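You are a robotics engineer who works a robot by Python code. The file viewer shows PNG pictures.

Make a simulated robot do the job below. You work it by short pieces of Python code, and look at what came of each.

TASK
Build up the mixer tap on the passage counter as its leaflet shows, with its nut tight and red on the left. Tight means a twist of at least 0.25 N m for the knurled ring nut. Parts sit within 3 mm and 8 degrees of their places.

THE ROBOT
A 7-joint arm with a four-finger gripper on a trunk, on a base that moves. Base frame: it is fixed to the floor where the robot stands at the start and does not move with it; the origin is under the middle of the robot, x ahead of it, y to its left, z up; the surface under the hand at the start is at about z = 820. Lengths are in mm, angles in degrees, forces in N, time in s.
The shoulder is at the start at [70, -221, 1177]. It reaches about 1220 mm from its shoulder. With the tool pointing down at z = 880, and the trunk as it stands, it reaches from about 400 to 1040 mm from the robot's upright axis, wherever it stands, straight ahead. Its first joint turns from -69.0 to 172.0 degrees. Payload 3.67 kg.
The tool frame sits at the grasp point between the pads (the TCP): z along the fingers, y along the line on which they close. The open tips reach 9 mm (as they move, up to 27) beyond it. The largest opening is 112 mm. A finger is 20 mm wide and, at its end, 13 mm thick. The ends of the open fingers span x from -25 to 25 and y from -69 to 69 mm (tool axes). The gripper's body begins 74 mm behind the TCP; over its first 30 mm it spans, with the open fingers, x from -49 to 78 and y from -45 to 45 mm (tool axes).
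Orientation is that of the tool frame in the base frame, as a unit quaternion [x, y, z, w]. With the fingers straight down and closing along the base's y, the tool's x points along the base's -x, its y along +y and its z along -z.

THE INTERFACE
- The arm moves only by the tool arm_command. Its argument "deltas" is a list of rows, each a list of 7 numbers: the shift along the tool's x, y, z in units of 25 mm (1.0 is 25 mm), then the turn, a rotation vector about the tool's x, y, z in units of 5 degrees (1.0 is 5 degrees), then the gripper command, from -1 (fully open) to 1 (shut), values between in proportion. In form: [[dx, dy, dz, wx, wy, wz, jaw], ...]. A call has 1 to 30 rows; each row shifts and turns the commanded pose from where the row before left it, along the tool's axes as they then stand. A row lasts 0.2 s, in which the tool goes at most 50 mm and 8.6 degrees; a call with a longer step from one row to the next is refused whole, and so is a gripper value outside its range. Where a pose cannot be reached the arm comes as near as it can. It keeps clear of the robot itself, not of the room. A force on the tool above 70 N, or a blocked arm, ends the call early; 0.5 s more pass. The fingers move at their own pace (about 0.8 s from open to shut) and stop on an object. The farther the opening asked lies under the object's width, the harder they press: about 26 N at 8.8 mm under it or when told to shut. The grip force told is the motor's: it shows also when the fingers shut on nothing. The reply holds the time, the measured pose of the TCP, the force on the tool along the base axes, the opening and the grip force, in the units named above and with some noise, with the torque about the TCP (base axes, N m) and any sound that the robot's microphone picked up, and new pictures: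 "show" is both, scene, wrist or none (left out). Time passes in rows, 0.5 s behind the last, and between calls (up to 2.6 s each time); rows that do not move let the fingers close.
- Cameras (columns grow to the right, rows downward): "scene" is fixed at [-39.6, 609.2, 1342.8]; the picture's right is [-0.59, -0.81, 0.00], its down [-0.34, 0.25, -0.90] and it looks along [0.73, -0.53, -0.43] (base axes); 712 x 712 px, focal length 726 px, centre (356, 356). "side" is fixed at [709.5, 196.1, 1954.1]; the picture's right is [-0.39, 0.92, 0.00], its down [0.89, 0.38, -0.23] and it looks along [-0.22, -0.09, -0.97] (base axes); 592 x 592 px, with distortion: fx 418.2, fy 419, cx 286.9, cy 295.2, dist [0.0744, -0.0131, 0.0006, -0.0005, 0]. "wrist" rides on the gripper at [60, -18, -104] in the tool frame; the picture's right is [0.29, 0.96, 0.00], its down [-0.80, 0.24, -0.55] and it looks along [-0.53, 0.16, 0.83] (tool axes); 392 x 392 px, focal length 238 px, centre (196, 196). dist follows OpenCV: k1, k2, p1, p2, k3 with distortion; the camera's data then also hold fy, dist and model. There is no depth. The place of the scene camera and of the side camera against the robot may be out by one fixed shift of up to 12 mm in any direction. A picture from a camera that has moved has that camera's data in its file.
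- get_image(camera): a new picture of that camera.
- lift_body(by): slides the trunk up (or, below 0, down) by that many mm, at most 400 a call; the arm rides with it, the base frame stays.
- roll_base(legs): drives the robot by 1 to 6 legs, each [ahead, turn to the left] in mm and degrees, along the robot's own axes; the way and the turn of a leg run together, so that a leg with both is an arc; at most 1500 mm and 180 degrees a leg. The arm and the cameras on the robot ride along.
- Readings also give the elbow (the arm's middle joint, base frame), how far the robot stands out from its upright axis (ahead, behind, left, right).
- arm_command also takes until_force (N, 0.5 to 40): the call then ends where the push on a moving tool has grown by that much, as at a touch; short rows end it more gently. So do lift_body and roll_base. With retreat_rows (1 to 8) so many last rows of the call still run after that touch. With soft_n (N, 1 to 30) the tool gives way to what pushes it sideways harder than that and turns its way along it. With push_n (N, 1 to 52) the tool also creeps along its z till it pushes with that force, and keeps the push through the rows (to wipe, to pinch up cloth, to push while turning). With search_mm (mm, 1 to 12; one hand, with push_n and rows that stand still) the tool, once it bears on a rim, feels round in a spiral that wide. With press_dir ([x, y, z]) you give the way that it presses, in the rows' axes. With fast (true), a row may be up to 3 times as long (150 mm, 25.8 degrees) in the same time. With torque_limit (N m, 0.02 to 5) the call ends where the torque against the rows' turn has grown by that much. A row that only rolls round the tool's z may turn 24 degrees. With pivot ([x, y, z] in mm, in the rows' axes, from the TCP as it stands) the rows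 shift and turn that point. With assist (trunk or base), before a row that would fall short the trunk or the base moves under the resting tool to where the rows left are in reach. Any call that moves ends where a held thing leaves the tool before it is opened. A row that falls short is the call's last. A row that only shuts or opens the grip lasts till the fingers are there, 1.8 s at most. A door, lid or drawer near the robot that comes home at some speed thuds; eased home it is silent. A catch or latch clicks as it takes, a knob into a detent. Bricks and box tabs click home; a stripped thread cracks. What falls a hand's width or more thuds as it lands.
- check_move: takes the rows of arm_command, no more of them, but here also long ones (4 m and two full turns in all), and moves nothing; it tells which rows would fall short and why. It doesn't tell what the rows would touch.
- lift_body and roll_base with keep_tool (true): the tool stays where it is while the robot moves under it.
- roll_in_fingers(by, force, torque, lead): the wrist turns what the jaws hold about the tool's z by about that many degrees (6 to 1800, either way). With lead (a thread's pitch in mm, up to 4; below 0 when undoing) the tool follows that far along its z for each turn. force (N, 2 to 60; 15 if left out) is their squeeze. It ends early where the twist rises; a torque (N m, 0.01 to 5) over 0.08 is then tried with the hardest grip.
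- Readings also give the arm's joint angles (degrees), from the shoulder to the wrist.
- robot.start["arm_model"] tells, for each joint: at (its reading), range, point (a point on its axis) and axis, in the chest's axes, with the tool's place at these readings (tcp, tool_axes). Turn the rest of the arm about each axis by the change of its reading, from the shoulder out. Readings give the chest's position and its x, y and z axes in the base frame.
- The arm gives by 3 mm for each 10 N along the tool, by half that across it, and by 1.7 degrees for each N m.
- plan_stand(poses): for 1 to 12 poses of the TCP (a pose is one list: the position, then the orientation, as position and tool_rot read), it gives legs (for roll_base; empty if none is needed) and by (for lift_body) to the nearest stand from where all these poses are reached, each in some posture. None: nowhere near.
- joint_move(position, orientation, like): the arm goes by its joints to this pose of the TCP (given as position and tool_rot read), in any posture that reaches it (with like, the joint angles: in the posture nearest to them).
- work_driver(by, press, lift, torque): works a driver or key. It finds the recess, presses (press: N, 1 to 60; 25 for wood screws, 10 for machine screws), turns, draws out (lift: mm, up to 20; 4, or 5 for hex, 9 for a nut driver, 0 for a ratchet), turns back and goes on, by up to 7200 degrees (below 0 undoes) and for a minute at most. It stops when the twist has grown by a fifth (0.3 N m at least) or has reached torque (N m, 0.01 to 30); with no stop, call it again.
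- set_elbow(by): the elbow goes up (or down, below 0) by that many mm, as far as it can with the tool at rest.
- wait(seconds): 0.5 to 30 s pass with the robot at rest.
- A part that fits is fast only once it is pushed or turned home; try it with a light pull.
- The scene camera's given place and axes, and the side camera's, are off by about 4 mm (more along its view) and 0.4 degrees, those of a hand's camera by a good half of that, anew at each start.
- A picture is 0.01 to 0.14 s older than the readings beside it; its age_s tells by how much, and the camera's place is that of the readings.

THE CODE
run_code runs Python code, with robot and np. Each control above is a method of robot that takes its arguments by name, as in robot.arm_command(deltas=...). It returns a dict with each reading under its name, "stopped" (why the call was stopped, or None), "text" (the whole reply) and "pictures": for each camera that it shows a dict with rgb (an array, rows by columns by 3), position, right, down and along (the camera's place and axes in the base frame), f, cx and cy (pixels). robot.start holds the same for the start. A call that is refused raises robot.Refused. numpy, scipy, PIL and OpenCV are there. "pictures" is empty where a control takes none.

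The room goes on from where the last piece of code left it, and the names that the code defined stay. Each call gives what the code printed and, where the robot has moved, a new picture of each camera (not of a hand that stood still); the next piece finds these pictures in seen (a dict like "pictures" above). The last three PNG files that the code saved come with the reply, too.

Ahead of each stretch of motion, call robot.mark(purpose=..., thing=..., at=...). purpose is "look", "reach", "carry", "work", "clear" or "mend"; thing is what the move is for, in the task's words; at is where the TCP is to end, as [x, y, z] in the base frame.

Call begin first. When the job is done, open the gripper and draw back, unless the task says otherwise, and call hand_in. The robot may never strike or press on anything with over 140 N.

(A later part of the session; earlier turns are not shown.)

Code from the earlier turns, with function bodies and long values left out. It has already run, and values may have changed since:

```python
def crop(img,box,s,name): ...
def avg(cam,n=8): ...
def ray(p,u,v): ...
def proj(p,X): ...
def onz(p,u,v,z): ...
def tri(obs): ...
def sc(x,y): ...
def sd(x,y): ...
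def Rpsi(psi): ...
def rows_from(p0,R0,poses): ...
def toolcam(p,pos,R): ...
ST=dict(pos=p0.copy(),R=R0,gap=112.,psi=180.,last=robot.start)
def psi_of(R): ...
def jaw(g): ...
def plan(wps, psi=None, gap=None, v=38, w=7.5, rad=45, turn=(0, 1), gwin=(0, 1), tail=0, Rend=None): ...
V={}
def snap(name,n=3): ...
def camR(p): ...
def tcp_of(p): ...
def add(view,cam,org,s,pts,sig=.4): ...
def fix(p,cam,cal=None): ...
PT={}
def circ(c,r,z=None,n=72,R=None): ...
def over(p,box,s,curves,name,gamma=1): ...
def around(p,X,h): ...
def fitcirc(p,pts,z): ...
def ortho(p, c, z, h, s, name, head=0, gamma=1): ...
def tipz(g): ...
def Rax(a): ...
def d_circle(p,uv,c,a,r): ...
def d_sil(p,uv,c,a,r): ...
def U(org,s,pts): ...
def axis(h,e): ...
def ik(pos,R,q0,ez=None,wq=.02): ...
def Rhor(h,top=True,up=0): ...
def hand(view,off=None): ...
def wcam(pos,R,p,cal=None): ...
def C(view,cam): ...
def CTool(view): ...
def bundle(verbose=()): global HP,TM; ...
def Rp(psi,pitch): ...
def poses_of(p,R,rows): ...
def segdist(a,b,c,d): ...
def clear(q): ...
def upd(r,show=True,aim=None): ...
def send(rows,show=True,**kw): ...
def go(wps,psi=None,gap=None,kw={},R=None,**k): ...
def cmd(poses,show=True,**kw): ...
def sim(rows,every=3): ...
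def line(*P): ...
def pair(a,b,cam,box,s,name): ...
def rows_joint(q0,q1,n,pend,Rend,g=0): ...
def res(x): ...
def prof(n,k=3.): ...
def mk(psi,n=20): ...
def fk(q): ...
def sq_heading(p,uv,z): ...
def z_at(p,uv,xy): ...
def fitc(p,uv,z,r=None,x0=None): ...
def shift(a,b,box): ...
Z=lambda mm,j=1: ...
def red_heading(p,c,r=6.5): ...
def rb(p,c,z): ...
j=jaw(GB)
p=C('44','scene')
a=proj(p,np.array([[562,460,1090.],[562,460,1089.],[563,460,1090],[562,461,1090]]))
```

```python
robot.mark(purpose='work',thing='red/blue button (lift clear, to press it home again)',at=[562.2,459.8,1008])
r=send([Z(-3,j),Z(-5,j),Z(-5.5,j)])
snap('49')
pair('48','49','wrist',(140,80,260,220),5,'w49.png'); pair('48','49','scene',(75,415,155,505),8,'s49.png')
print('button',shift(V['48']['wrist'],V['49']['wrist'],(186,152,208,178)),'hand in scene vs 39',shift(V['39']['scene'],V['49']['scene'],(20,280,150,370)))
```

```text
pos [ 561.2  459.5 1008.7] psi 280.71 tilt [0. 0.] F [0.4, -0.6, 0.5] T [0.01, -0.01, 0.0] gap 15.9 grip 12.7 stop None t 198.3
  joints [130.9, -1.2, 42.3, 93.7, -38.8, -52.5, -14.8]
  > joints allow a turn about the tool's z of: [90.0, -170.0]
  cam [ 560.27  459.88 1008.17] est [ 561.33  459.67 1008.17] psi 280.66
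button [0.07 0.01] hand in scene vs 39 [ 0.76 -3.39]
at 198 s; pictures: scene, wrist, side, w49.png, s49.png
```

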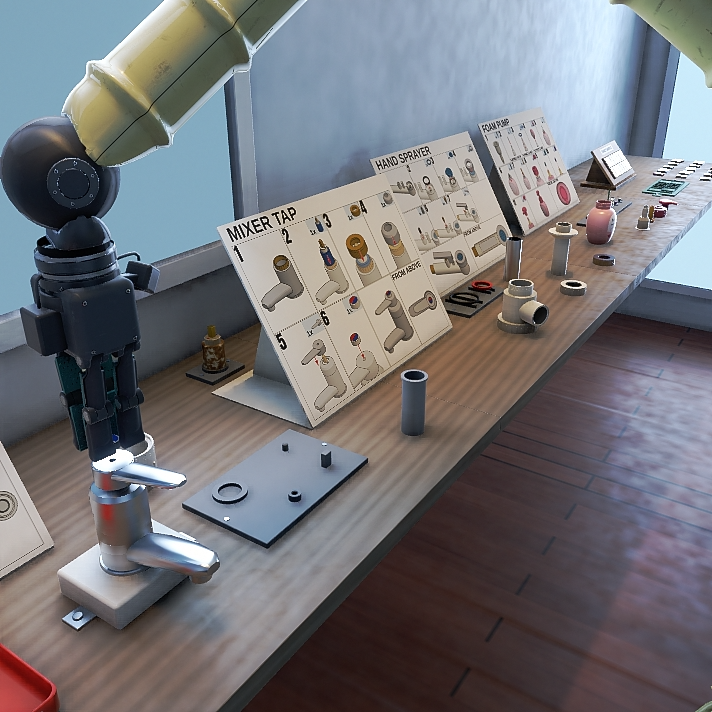

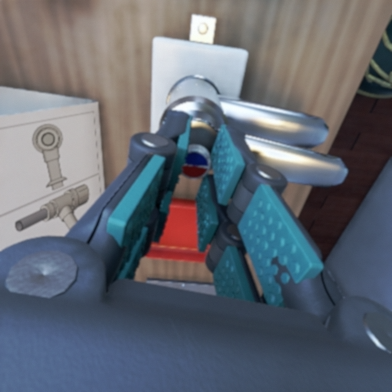

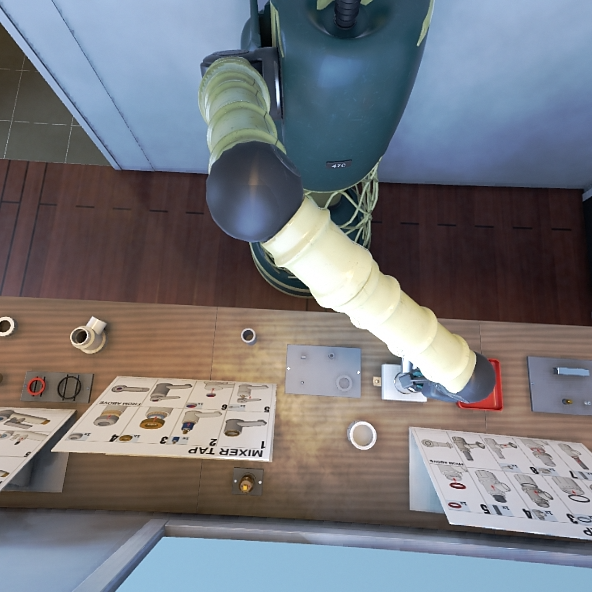

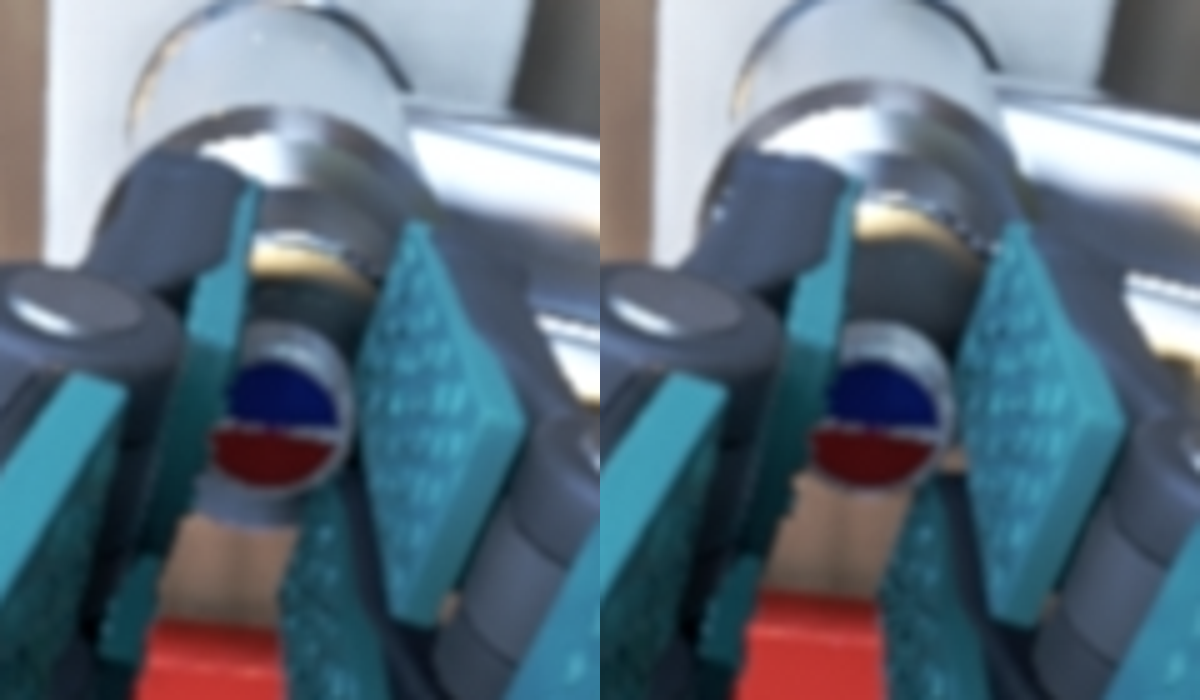

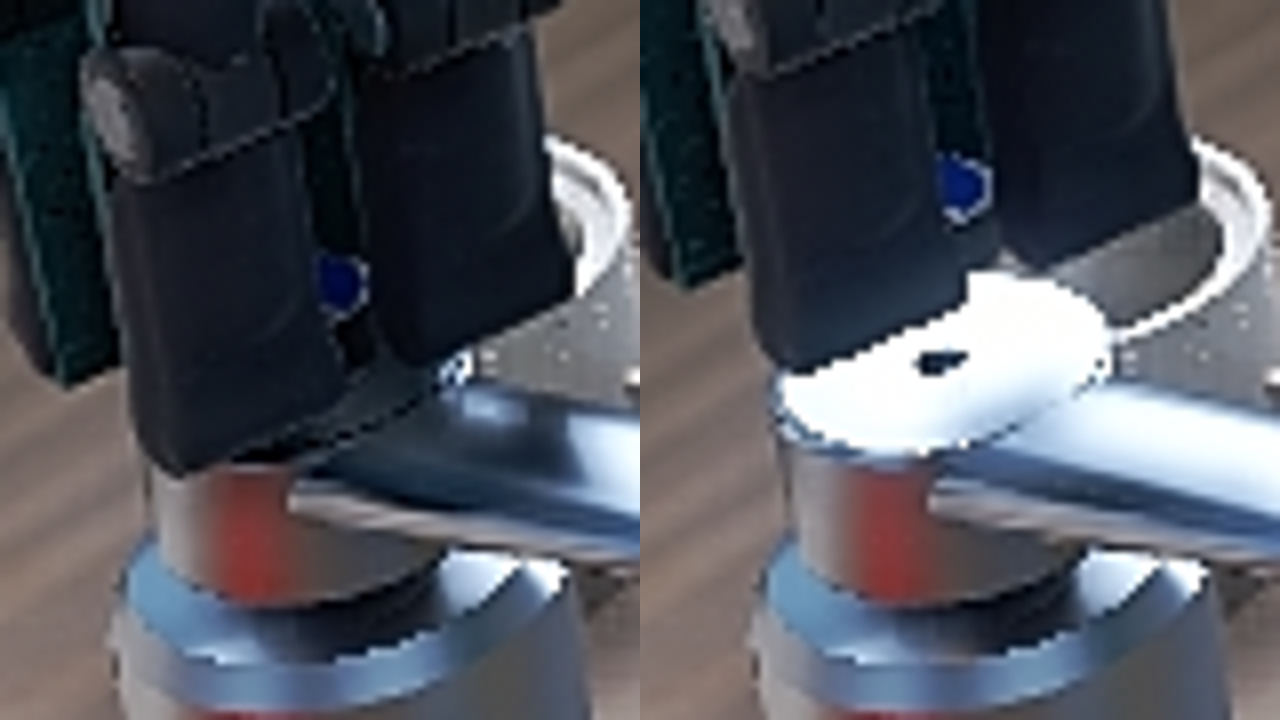

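```python
robot.mark(purpose='work',thing='red/blue button (press home)',at=[562.2,459.8,992.8])
d=ST['R'].inv().apply([0,0.3,-4.5])/25
r=send([[*d,0,0,0,j],Z(4,j),Z(3,j),Z(2.5,j)],until_force=4)
if r['stopped'] is None and r['position'][2]<996.5:
    r=send([Z(1.5,j)]*2+[Z(1,j)]*5+[Z(0,j)]*4,until_force=18)
snap('50')
pair('46','50','wrist',(140,80,260,220),5,'w50.png'); pair('46','50','scene',(75,425,155,505),8,'s50.png')
print('button',shift(V['44']['wrist'],V['50']['wrist'],(184,148,210,180)),'hand in scene vs 44',shift(V['44']['scene'],V['50']['scene'],(20,290,150,380)))
```

```text
pos [561.8 459.4 994.5] psi 280.71 tilt [0. 0.] F [-0.5, 0.9, -0.2] T [0.0, 0.03, 0.0] gap 15.9 grip 12.3 stop None t 199.6
  joints [130.1, -1.6, 41.6, 93.8, -39.1, -51.3, -14.7]
  > joints allow a turn about the tool's z of: [90.0, -170.0]
  cam [562.59 460.2  994.19] est [561.67 459.9  994.24] psi 280.66
pos [562.7 458.9 993.2] psi 280.71 tilt [0.07 0.09] F [0.1, 0.2, 12.4] T [0.0, 0.01, 0.04] gap 15.9 grip 12.4 stop None t 202.0
  joints [130.0, -1.8, 41.5, 93.7, -39.2, -51.1, -14.7]
  > mean force: [-0.82, -0.58, 13.48]
  > joints allow a turn about the tool's z of: [90.0, -170.0]
  > heard: snap
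  cam [562.18 459.22 992.73] est [562.44 459.06 992.96] psi 280.64
button [0.04 0.17] hand in scene vs 44 [0.93 1.63]
at 202 s; pictures: scene, wrist, side, w50.png, s50.png
```

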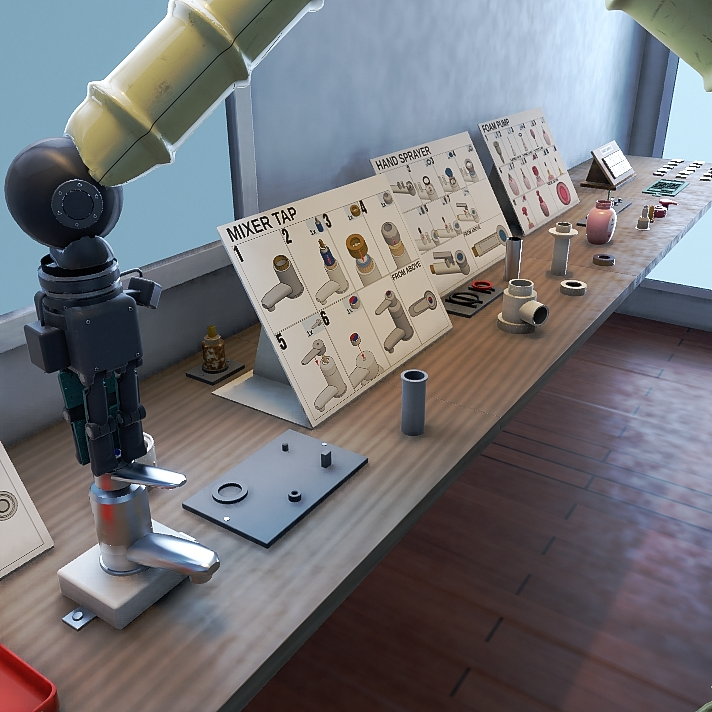

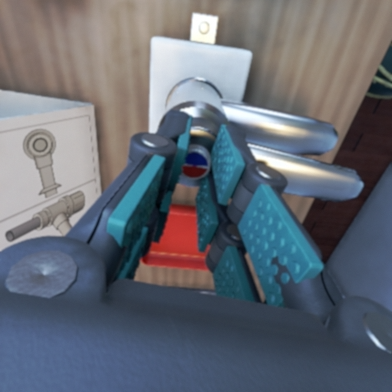

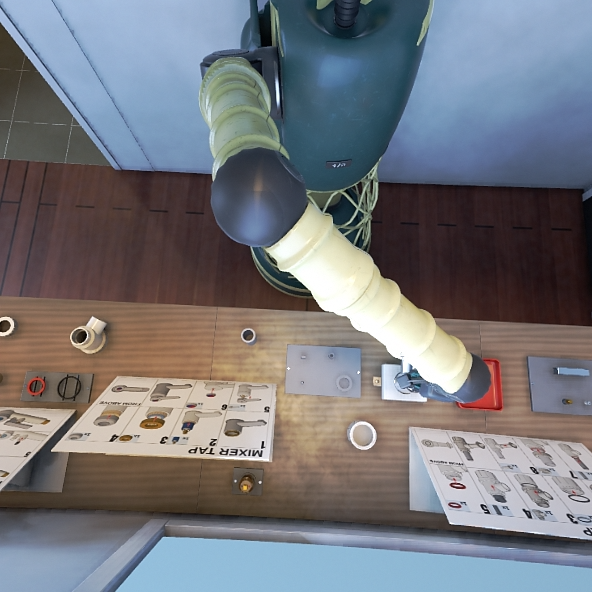

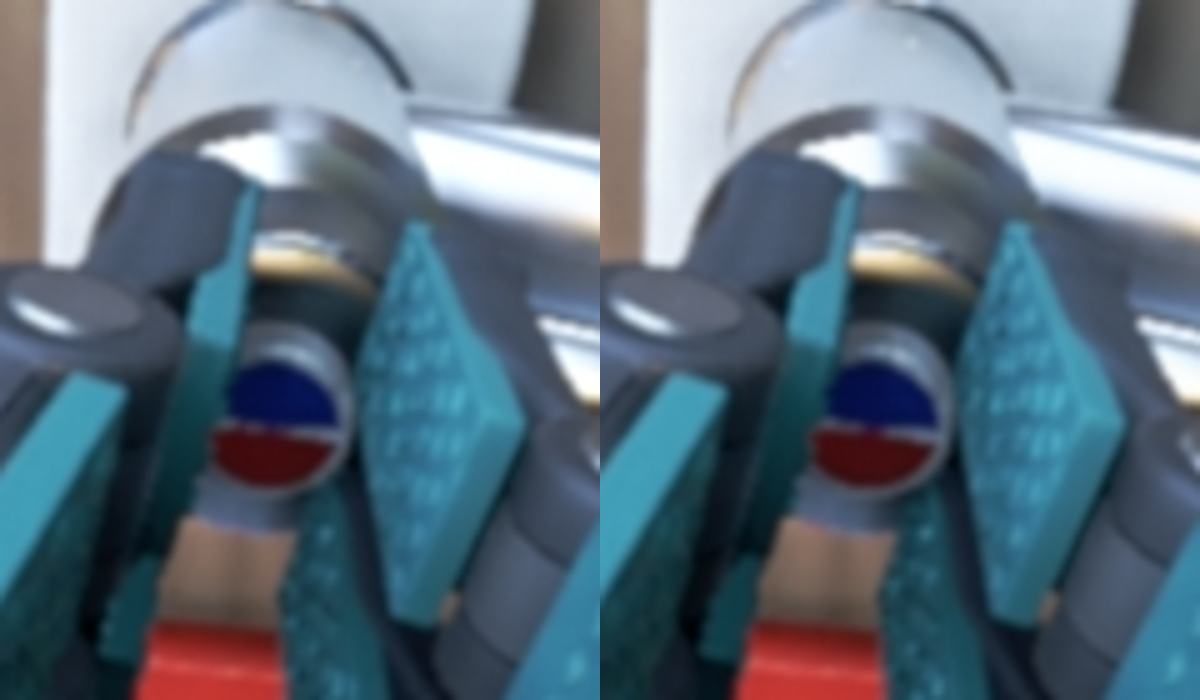

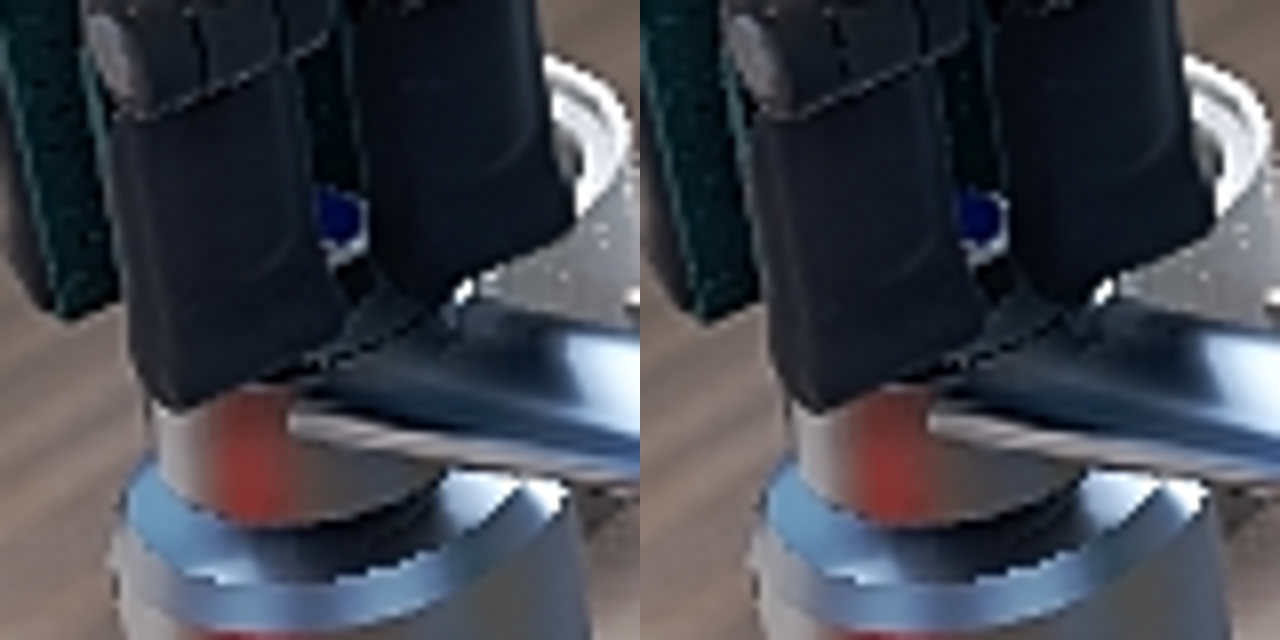

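```python
robot.mark(purpose='work',thing='red/blue button (light pull check)',at=[562.2,459.8,993])
r=send([Z(-2.5,j),Z(-2.5,j),Z(-1.8,j),Z(-0.7,j),Z(-0.5,j),Z(-0.5,j)]+[Z(0,j)]*4)
snap('51')
pair('50','51','wrist',(140,80,260,220),5,'w51.png'); pair('50','51','scene',(75,425,155,505),8,'s51.png')
print('button',shift(V['44']['wrist'],V['51']['wrist'],(184,148,210,180)),'hand in scene vs 44',shift(V['44']['scene'],V['51']['scene'],(20,290,150,380)))
```

```text
pos [562.2 460.1 994.8] psi 280.71 tilt [0. 0.] F [0.8, -0.9, 0.3] T [0.01, 0.0, -0.02] gap 15.9 grip 12.1 stop None t 204.1
  joints [130.2, -1.7, 41.6, 93.7, -39.0, -51.3, -14.8]
  > mean force: [-0.04, -0.38, 0.14]
  > joints allow a turn about the tool's z of: [90.0, -170.0]
  > heard: pop
  cam [561.08 459.54 996.46] est [561.64 459.82 995.63] psi 280.68
button [0.26 0.23] hand in scene vs 44 [ 0.12 -0.54]
at 204 s; pictures: scene, wrist, side, w51.png, s51.png
```

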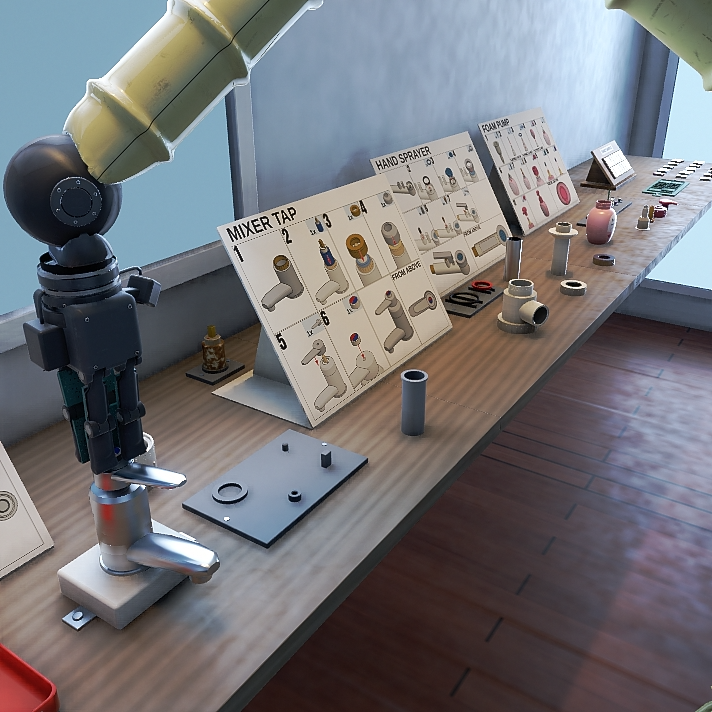

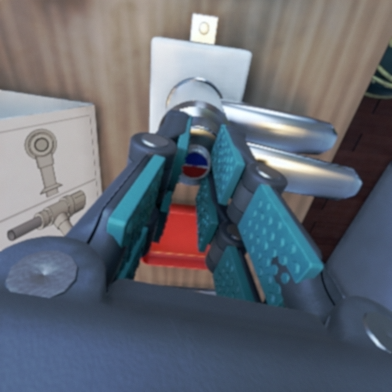

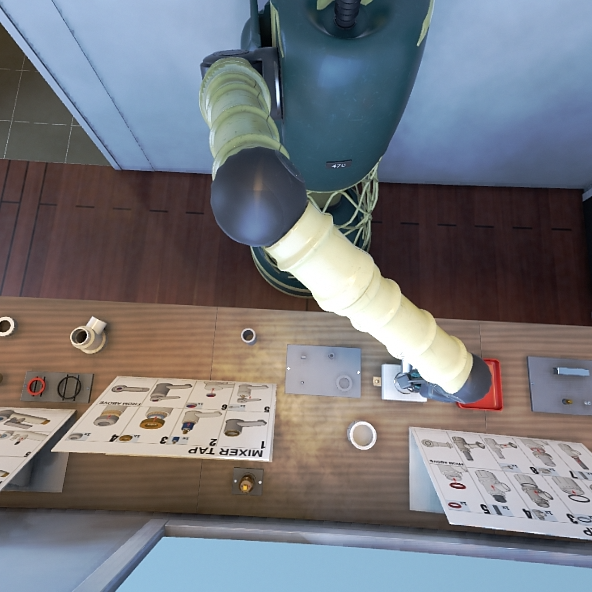

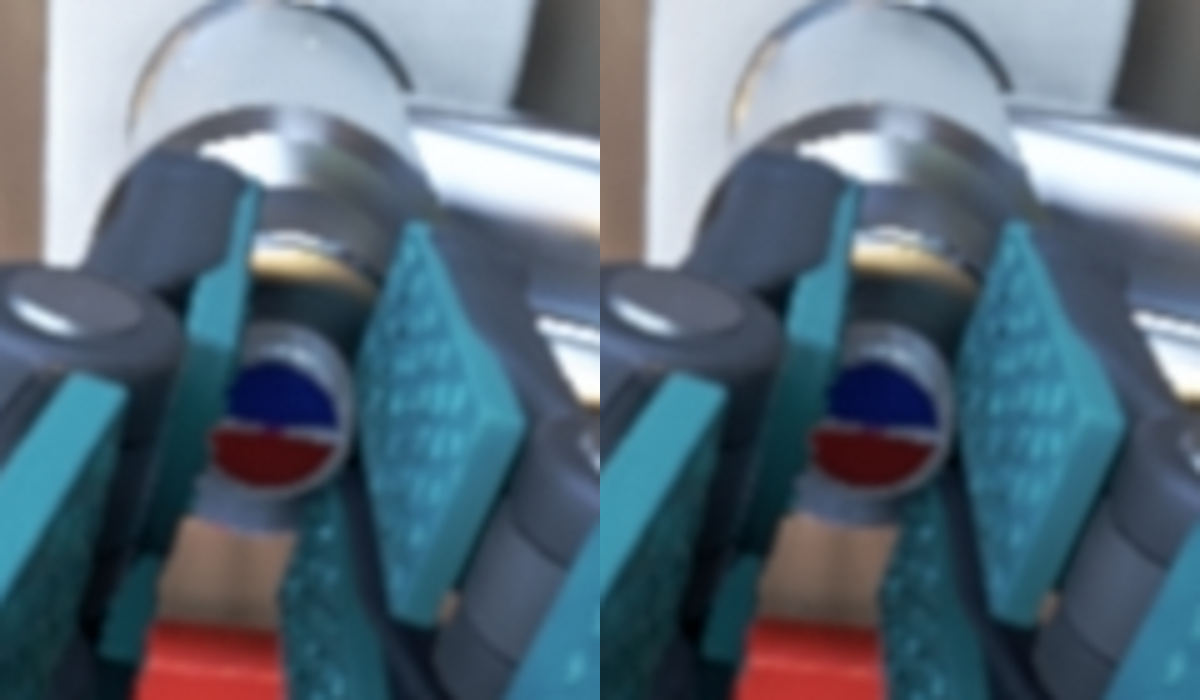

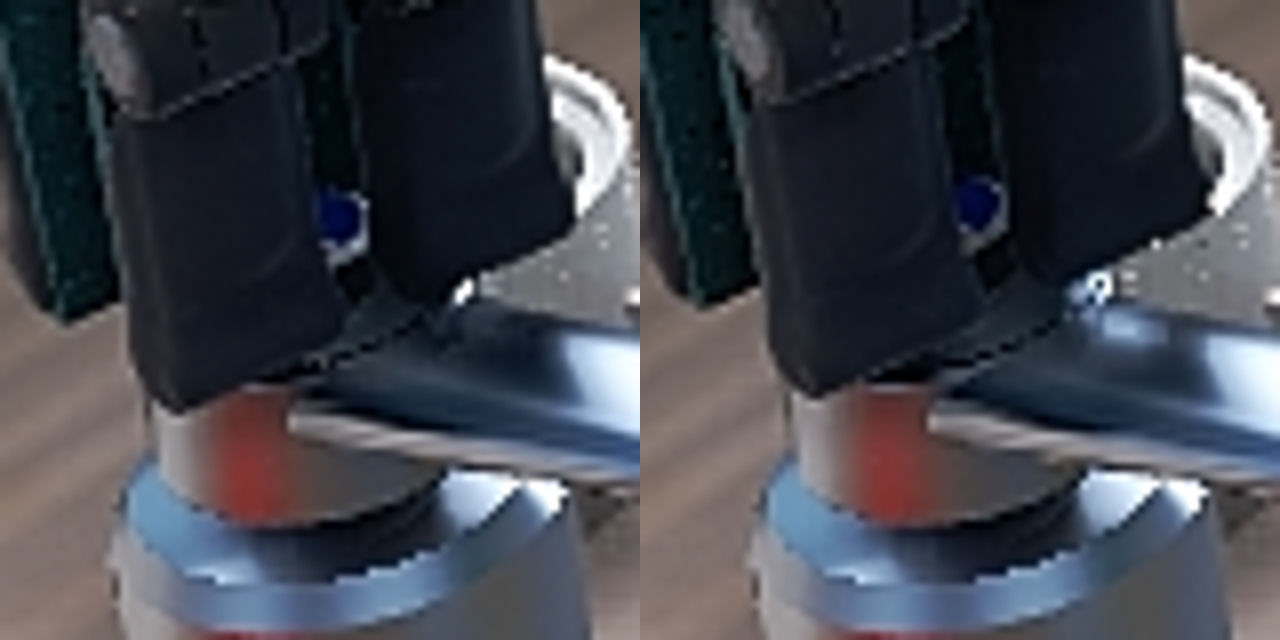

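```python
robot.mark(purpose='work',thing='red/blue button (lift clear and press home again)',at=[562.2,459.8,992.8])
r=send([Z(-3,j),Z(-5,j),Z(-5,j),Z(0,j),Z(4,j),Z(4,j),Z(3,j),Z(2.5,j)],until_force=5)
if r['stopped'] is None and r['position'][2]<996.5:
    r=send([Z(1.5,j)]*4+[Z(1,j)]*4+[Z(0,j)]*4,until_force=23)
snap('52')
pair('50','52','wrist',(140,80,260,220),5,'w52.png'); pair('50','52','scene',(75,425,155,505),8,'s52.png')
print('button',shift(V['44']['wrist'],V['52']['wrist'],(184,148,210,180)),'hand in scene vs 44',shift(V['44']['scene'],V['52']['scene'],(20,290,150,380)))
print(rb(C('52','wrist'),[562.2,459.8,972],972))
```

```text
pos [562.9 460.4 994.5] psi 280.71 tilt [0. 0.] F [-0.6, -0.1, 0.9] T [0.01, -0.01, 0.0] gap 15.9 grip 12.2 stop None t 206.1
  joints [130.0, -1.6, 41.8, 93.7, -39.4, -51.4, -14.4]
  > joints allow a turn about the tool's z of: [90.0, -170.0]
  cam [561.77 459.82 995.03] est [561.92 459.94 994.98] psi 280.69
pos [561.5 460.4 992.3] psi 280.71 tilt [0.06 0.25] F [-0.8, 0.0, 17.1] T [-0.03, 0.04, 0.03] gap 15.9 grip 12.2 stop None t 208.7
  joints [129.8, -1.7, 41.6, 93.7, -39.5, -51.0, -14.5]
  > mean force: [-0.64, -0.62, 17.53]
  > joints allow a turn about the tool's z of: [90.0, -170.0]
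  > heard: snap
  cam [562.29 460.32 992.81] est [561.89 460.36 992.55] psi 280.70
button [0.1  0.39] hand in scene vs 44 [1.24 1.93]
[np.float64(105.82246792339036), array([-0.59,  1.22]), np.float64(59.68), np.float64(67.38666666666667), np.float64(110.70204455294012), np.float64(103.83696554965849)]
at 209 s; pictures: scene, wrist, side, w52.png, s52.png
```

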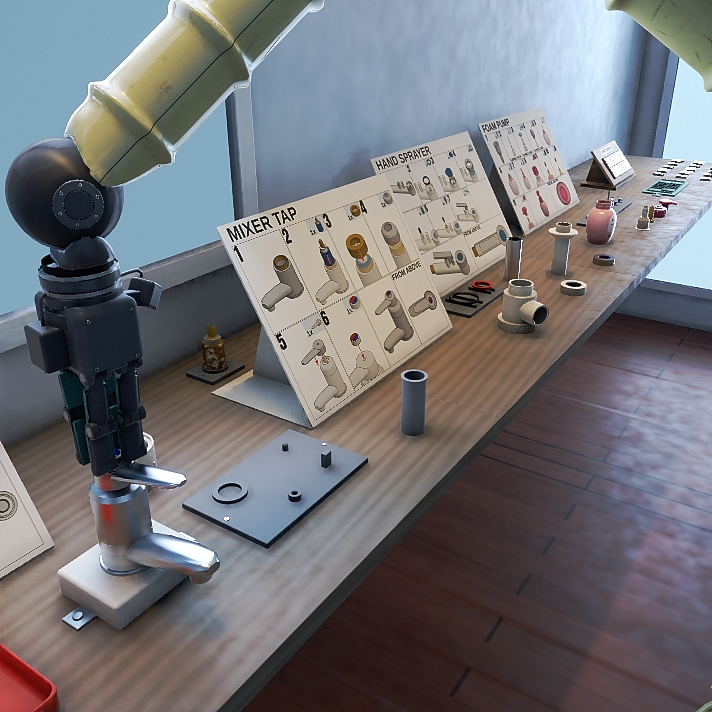

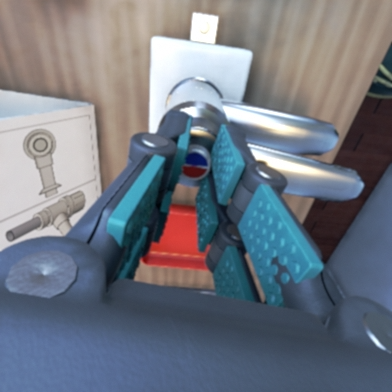

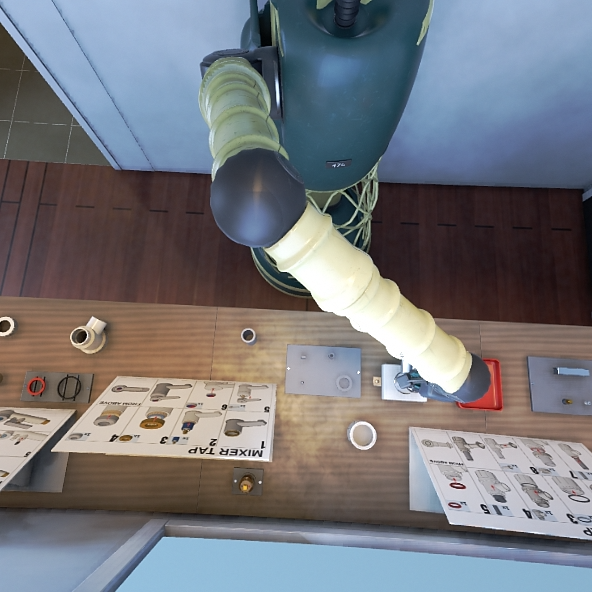

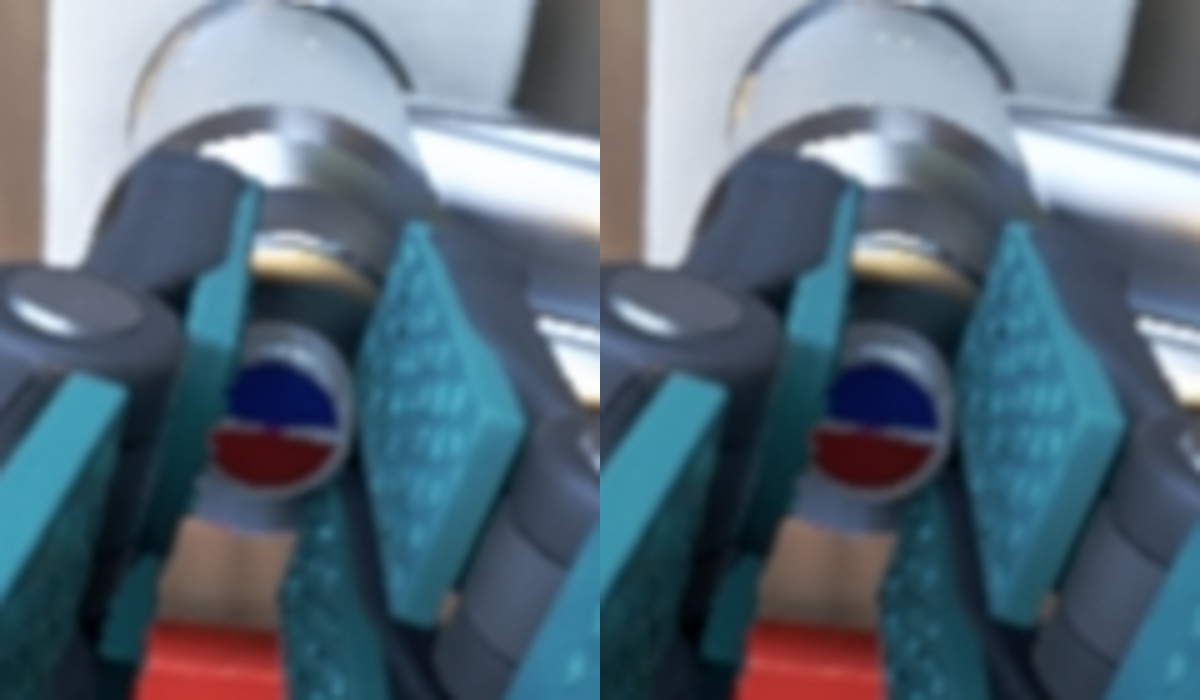

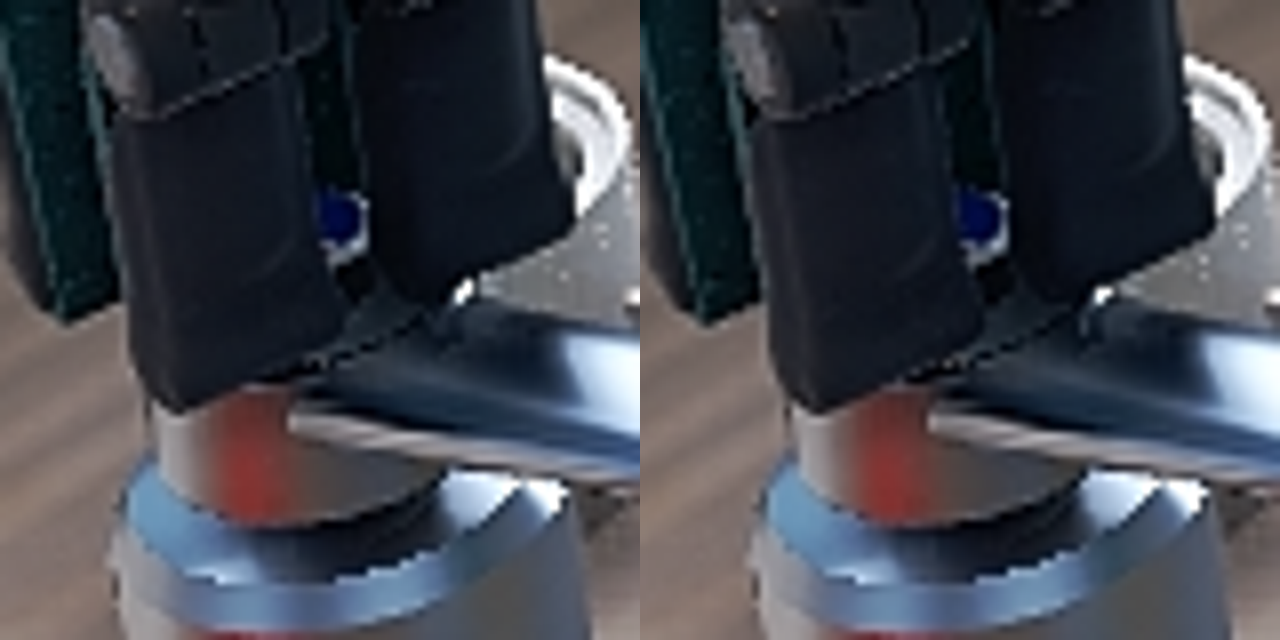

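```python
robot.mark(purpose='work',thing='red/blue button (light pull check)',at=[562.2,459.8,992.8])
r=send([Z(-2.5,j),Z(-2.5,j),Z(-2,j),Z(-1.1,j),Z(-0.6,j),Z(-0.4,j)]+[Z(0,j)]*5)
snap('53')
pair('52','53','wrist',(140,80,260,220),5,'w53.png'); pair('52','53','scene',(75,425,155,505),8,'s53.png')
print('button',shift(V['44']['wrist'],V['53']['wrist'],(184,148,210,180)),'hand in scene vs 44',shift(V['44']['scene'],V['53']['scene'],(20,290,150,380)))
```

```text
pos [561.6 460.5 992.4] psi 280.71 tilt [-0.09  0.07] F [-1.7, 0.1, -3.3] T [0.08, 0.02, 0.02] gap 15.9 grip 12.0 stop None t 211.0
  joints [129.9, -1.7, 41.6, 93.8, -39.3, -51.1, -14.6]
  > mean force: [-1.34, -0.32, -2.67]
  > joints allow a turn about the tool's z of: [90.0, -170.0]
  cam [562.07 459.55 992.95] est [561.84 460.03 992.68] psi 280.72
button [0.04 0.33] hand in scene vs 44 [0.62 1.83]
at 211 s; pictures: scene, wrist, side, w53.png, s53.png
```

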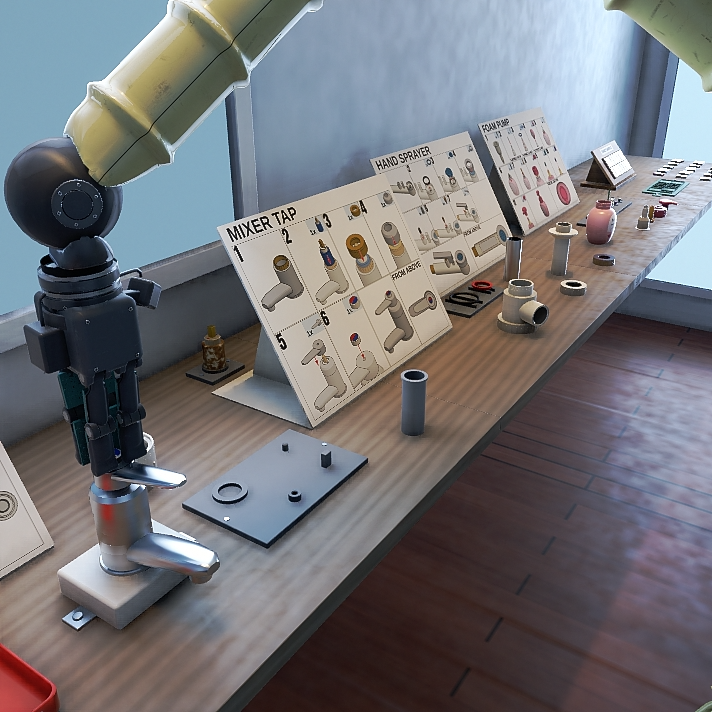

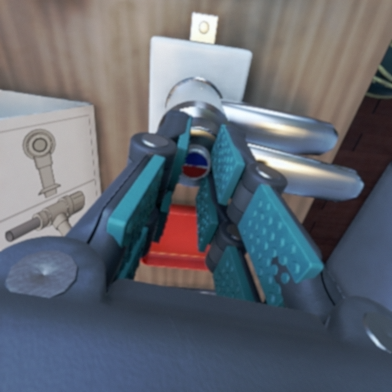

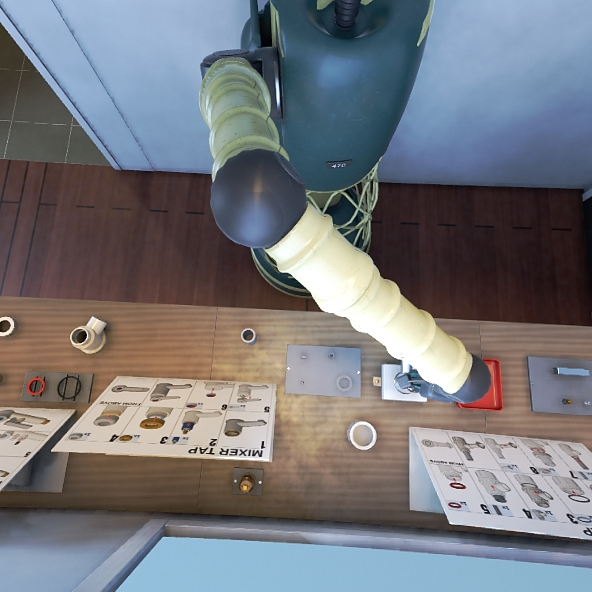

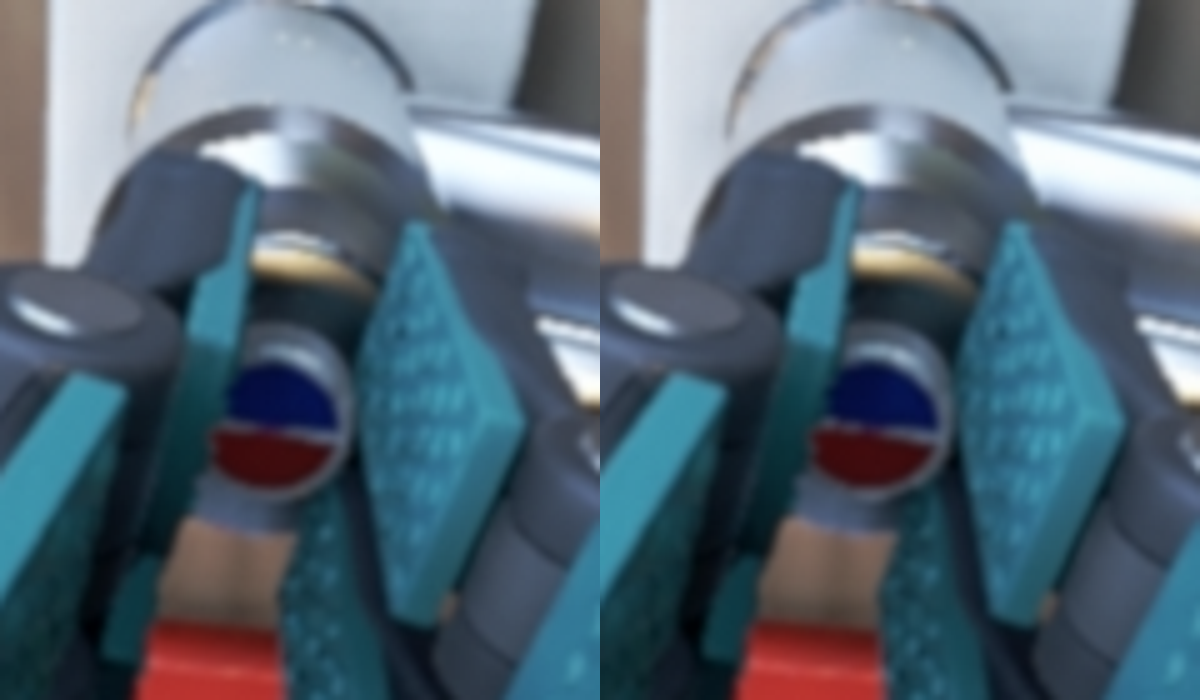

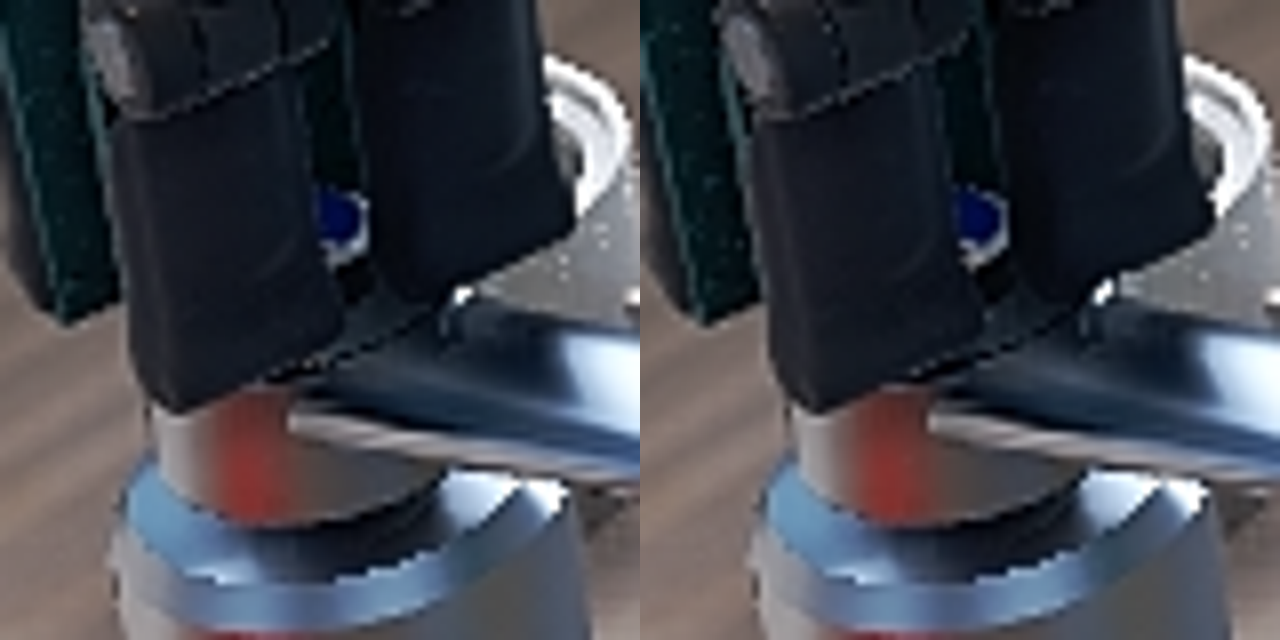

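```python
END=[505,400,1110]
robot.mark(purpose='clear',thing='mixer tap',at=END)
r=send([Z(0.8,j),Z(0,jaw(30))])
snap('54')
print(rb(C('54','wrist'),[562.2,459.8,972],972))
print('button in scene vs loose rest')
rows,_,_=plan([[562,460,1035],END],280.7,112)
print(len(rows),robot.check_move(deltas=rows)['text'])
if 'heard' not in r['text']:
    r=go([[562,460,1035],END],psi=280.7,gap=112)
    snap('55',6)
    crop(V['55']['scene']['rgb'],(50,420,240,640),5,'s55.png')
    pair('43','54','wrist',(140,80,260,220),5,'w54.png')
    ortho(C('55','wrist'),[562.2-25,459.8-9,0],972,70,7,'o55.png',20)
    print(rb(C('55','wrist'),[562.2,459.8,972],972))
```

```text
pos [562.5 459.9 992.8] psi 280.71 tilt [-0.09  0.07] F [0.1, -0.6, 1.1] T [0.0, -0.01, -0.02] gap 30.5 grip 0.0 stop None t 211.7
  joints [129.9, -1.6, 41.6, 93.7, -39.3, -51.1, -14.6]
  > joints allow a turn about the tool's z of: [90.0, -170.0]
  cam [561.9  459.27 993.2 ] est [561.98 459.85 992.33] psi 280.72
[np.float64(108.86330055043285), array([-1.15,  0.3 ]), np.float64(60.09777777777778), np.float64(75.1511111111111), np.float64(108.46768991920035), np.float64(109.80161259694219)]
button in scene vs loose rest
7 every row is in reach
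7 rows; aim [ 505.  400. 1110.] 280.7
pos [ 504.5  401.  1111.2] psi 280.87 tilt [ 0.26 -0.22] F [0.3, 0.1, -0.8] T [0.02, 0.02, -0.03] gap 111.8 grip 0.0 stop None t 213.5
  joints [142.3, 4.3, 46.3, 104.1, -35.9, -56.1, -12.4]
  > joints allow a turn about the tool's z of: [110.0, -180.0]
  cam [ 504.03  401.75 1110.7 ] est [ 504.71  400.55 1110.38] psi 280.76
[np.float64(110.65724985452495), array([-1.02,  1.79]), np.float64(41.94222222222222), np.float64(34.03111111111111), np.float64(108.54177007226833), np.float64(108.61547969680758)]
at 214 s; pictures: scene, wrist, side, s55.png, w54.png, o55.png
```

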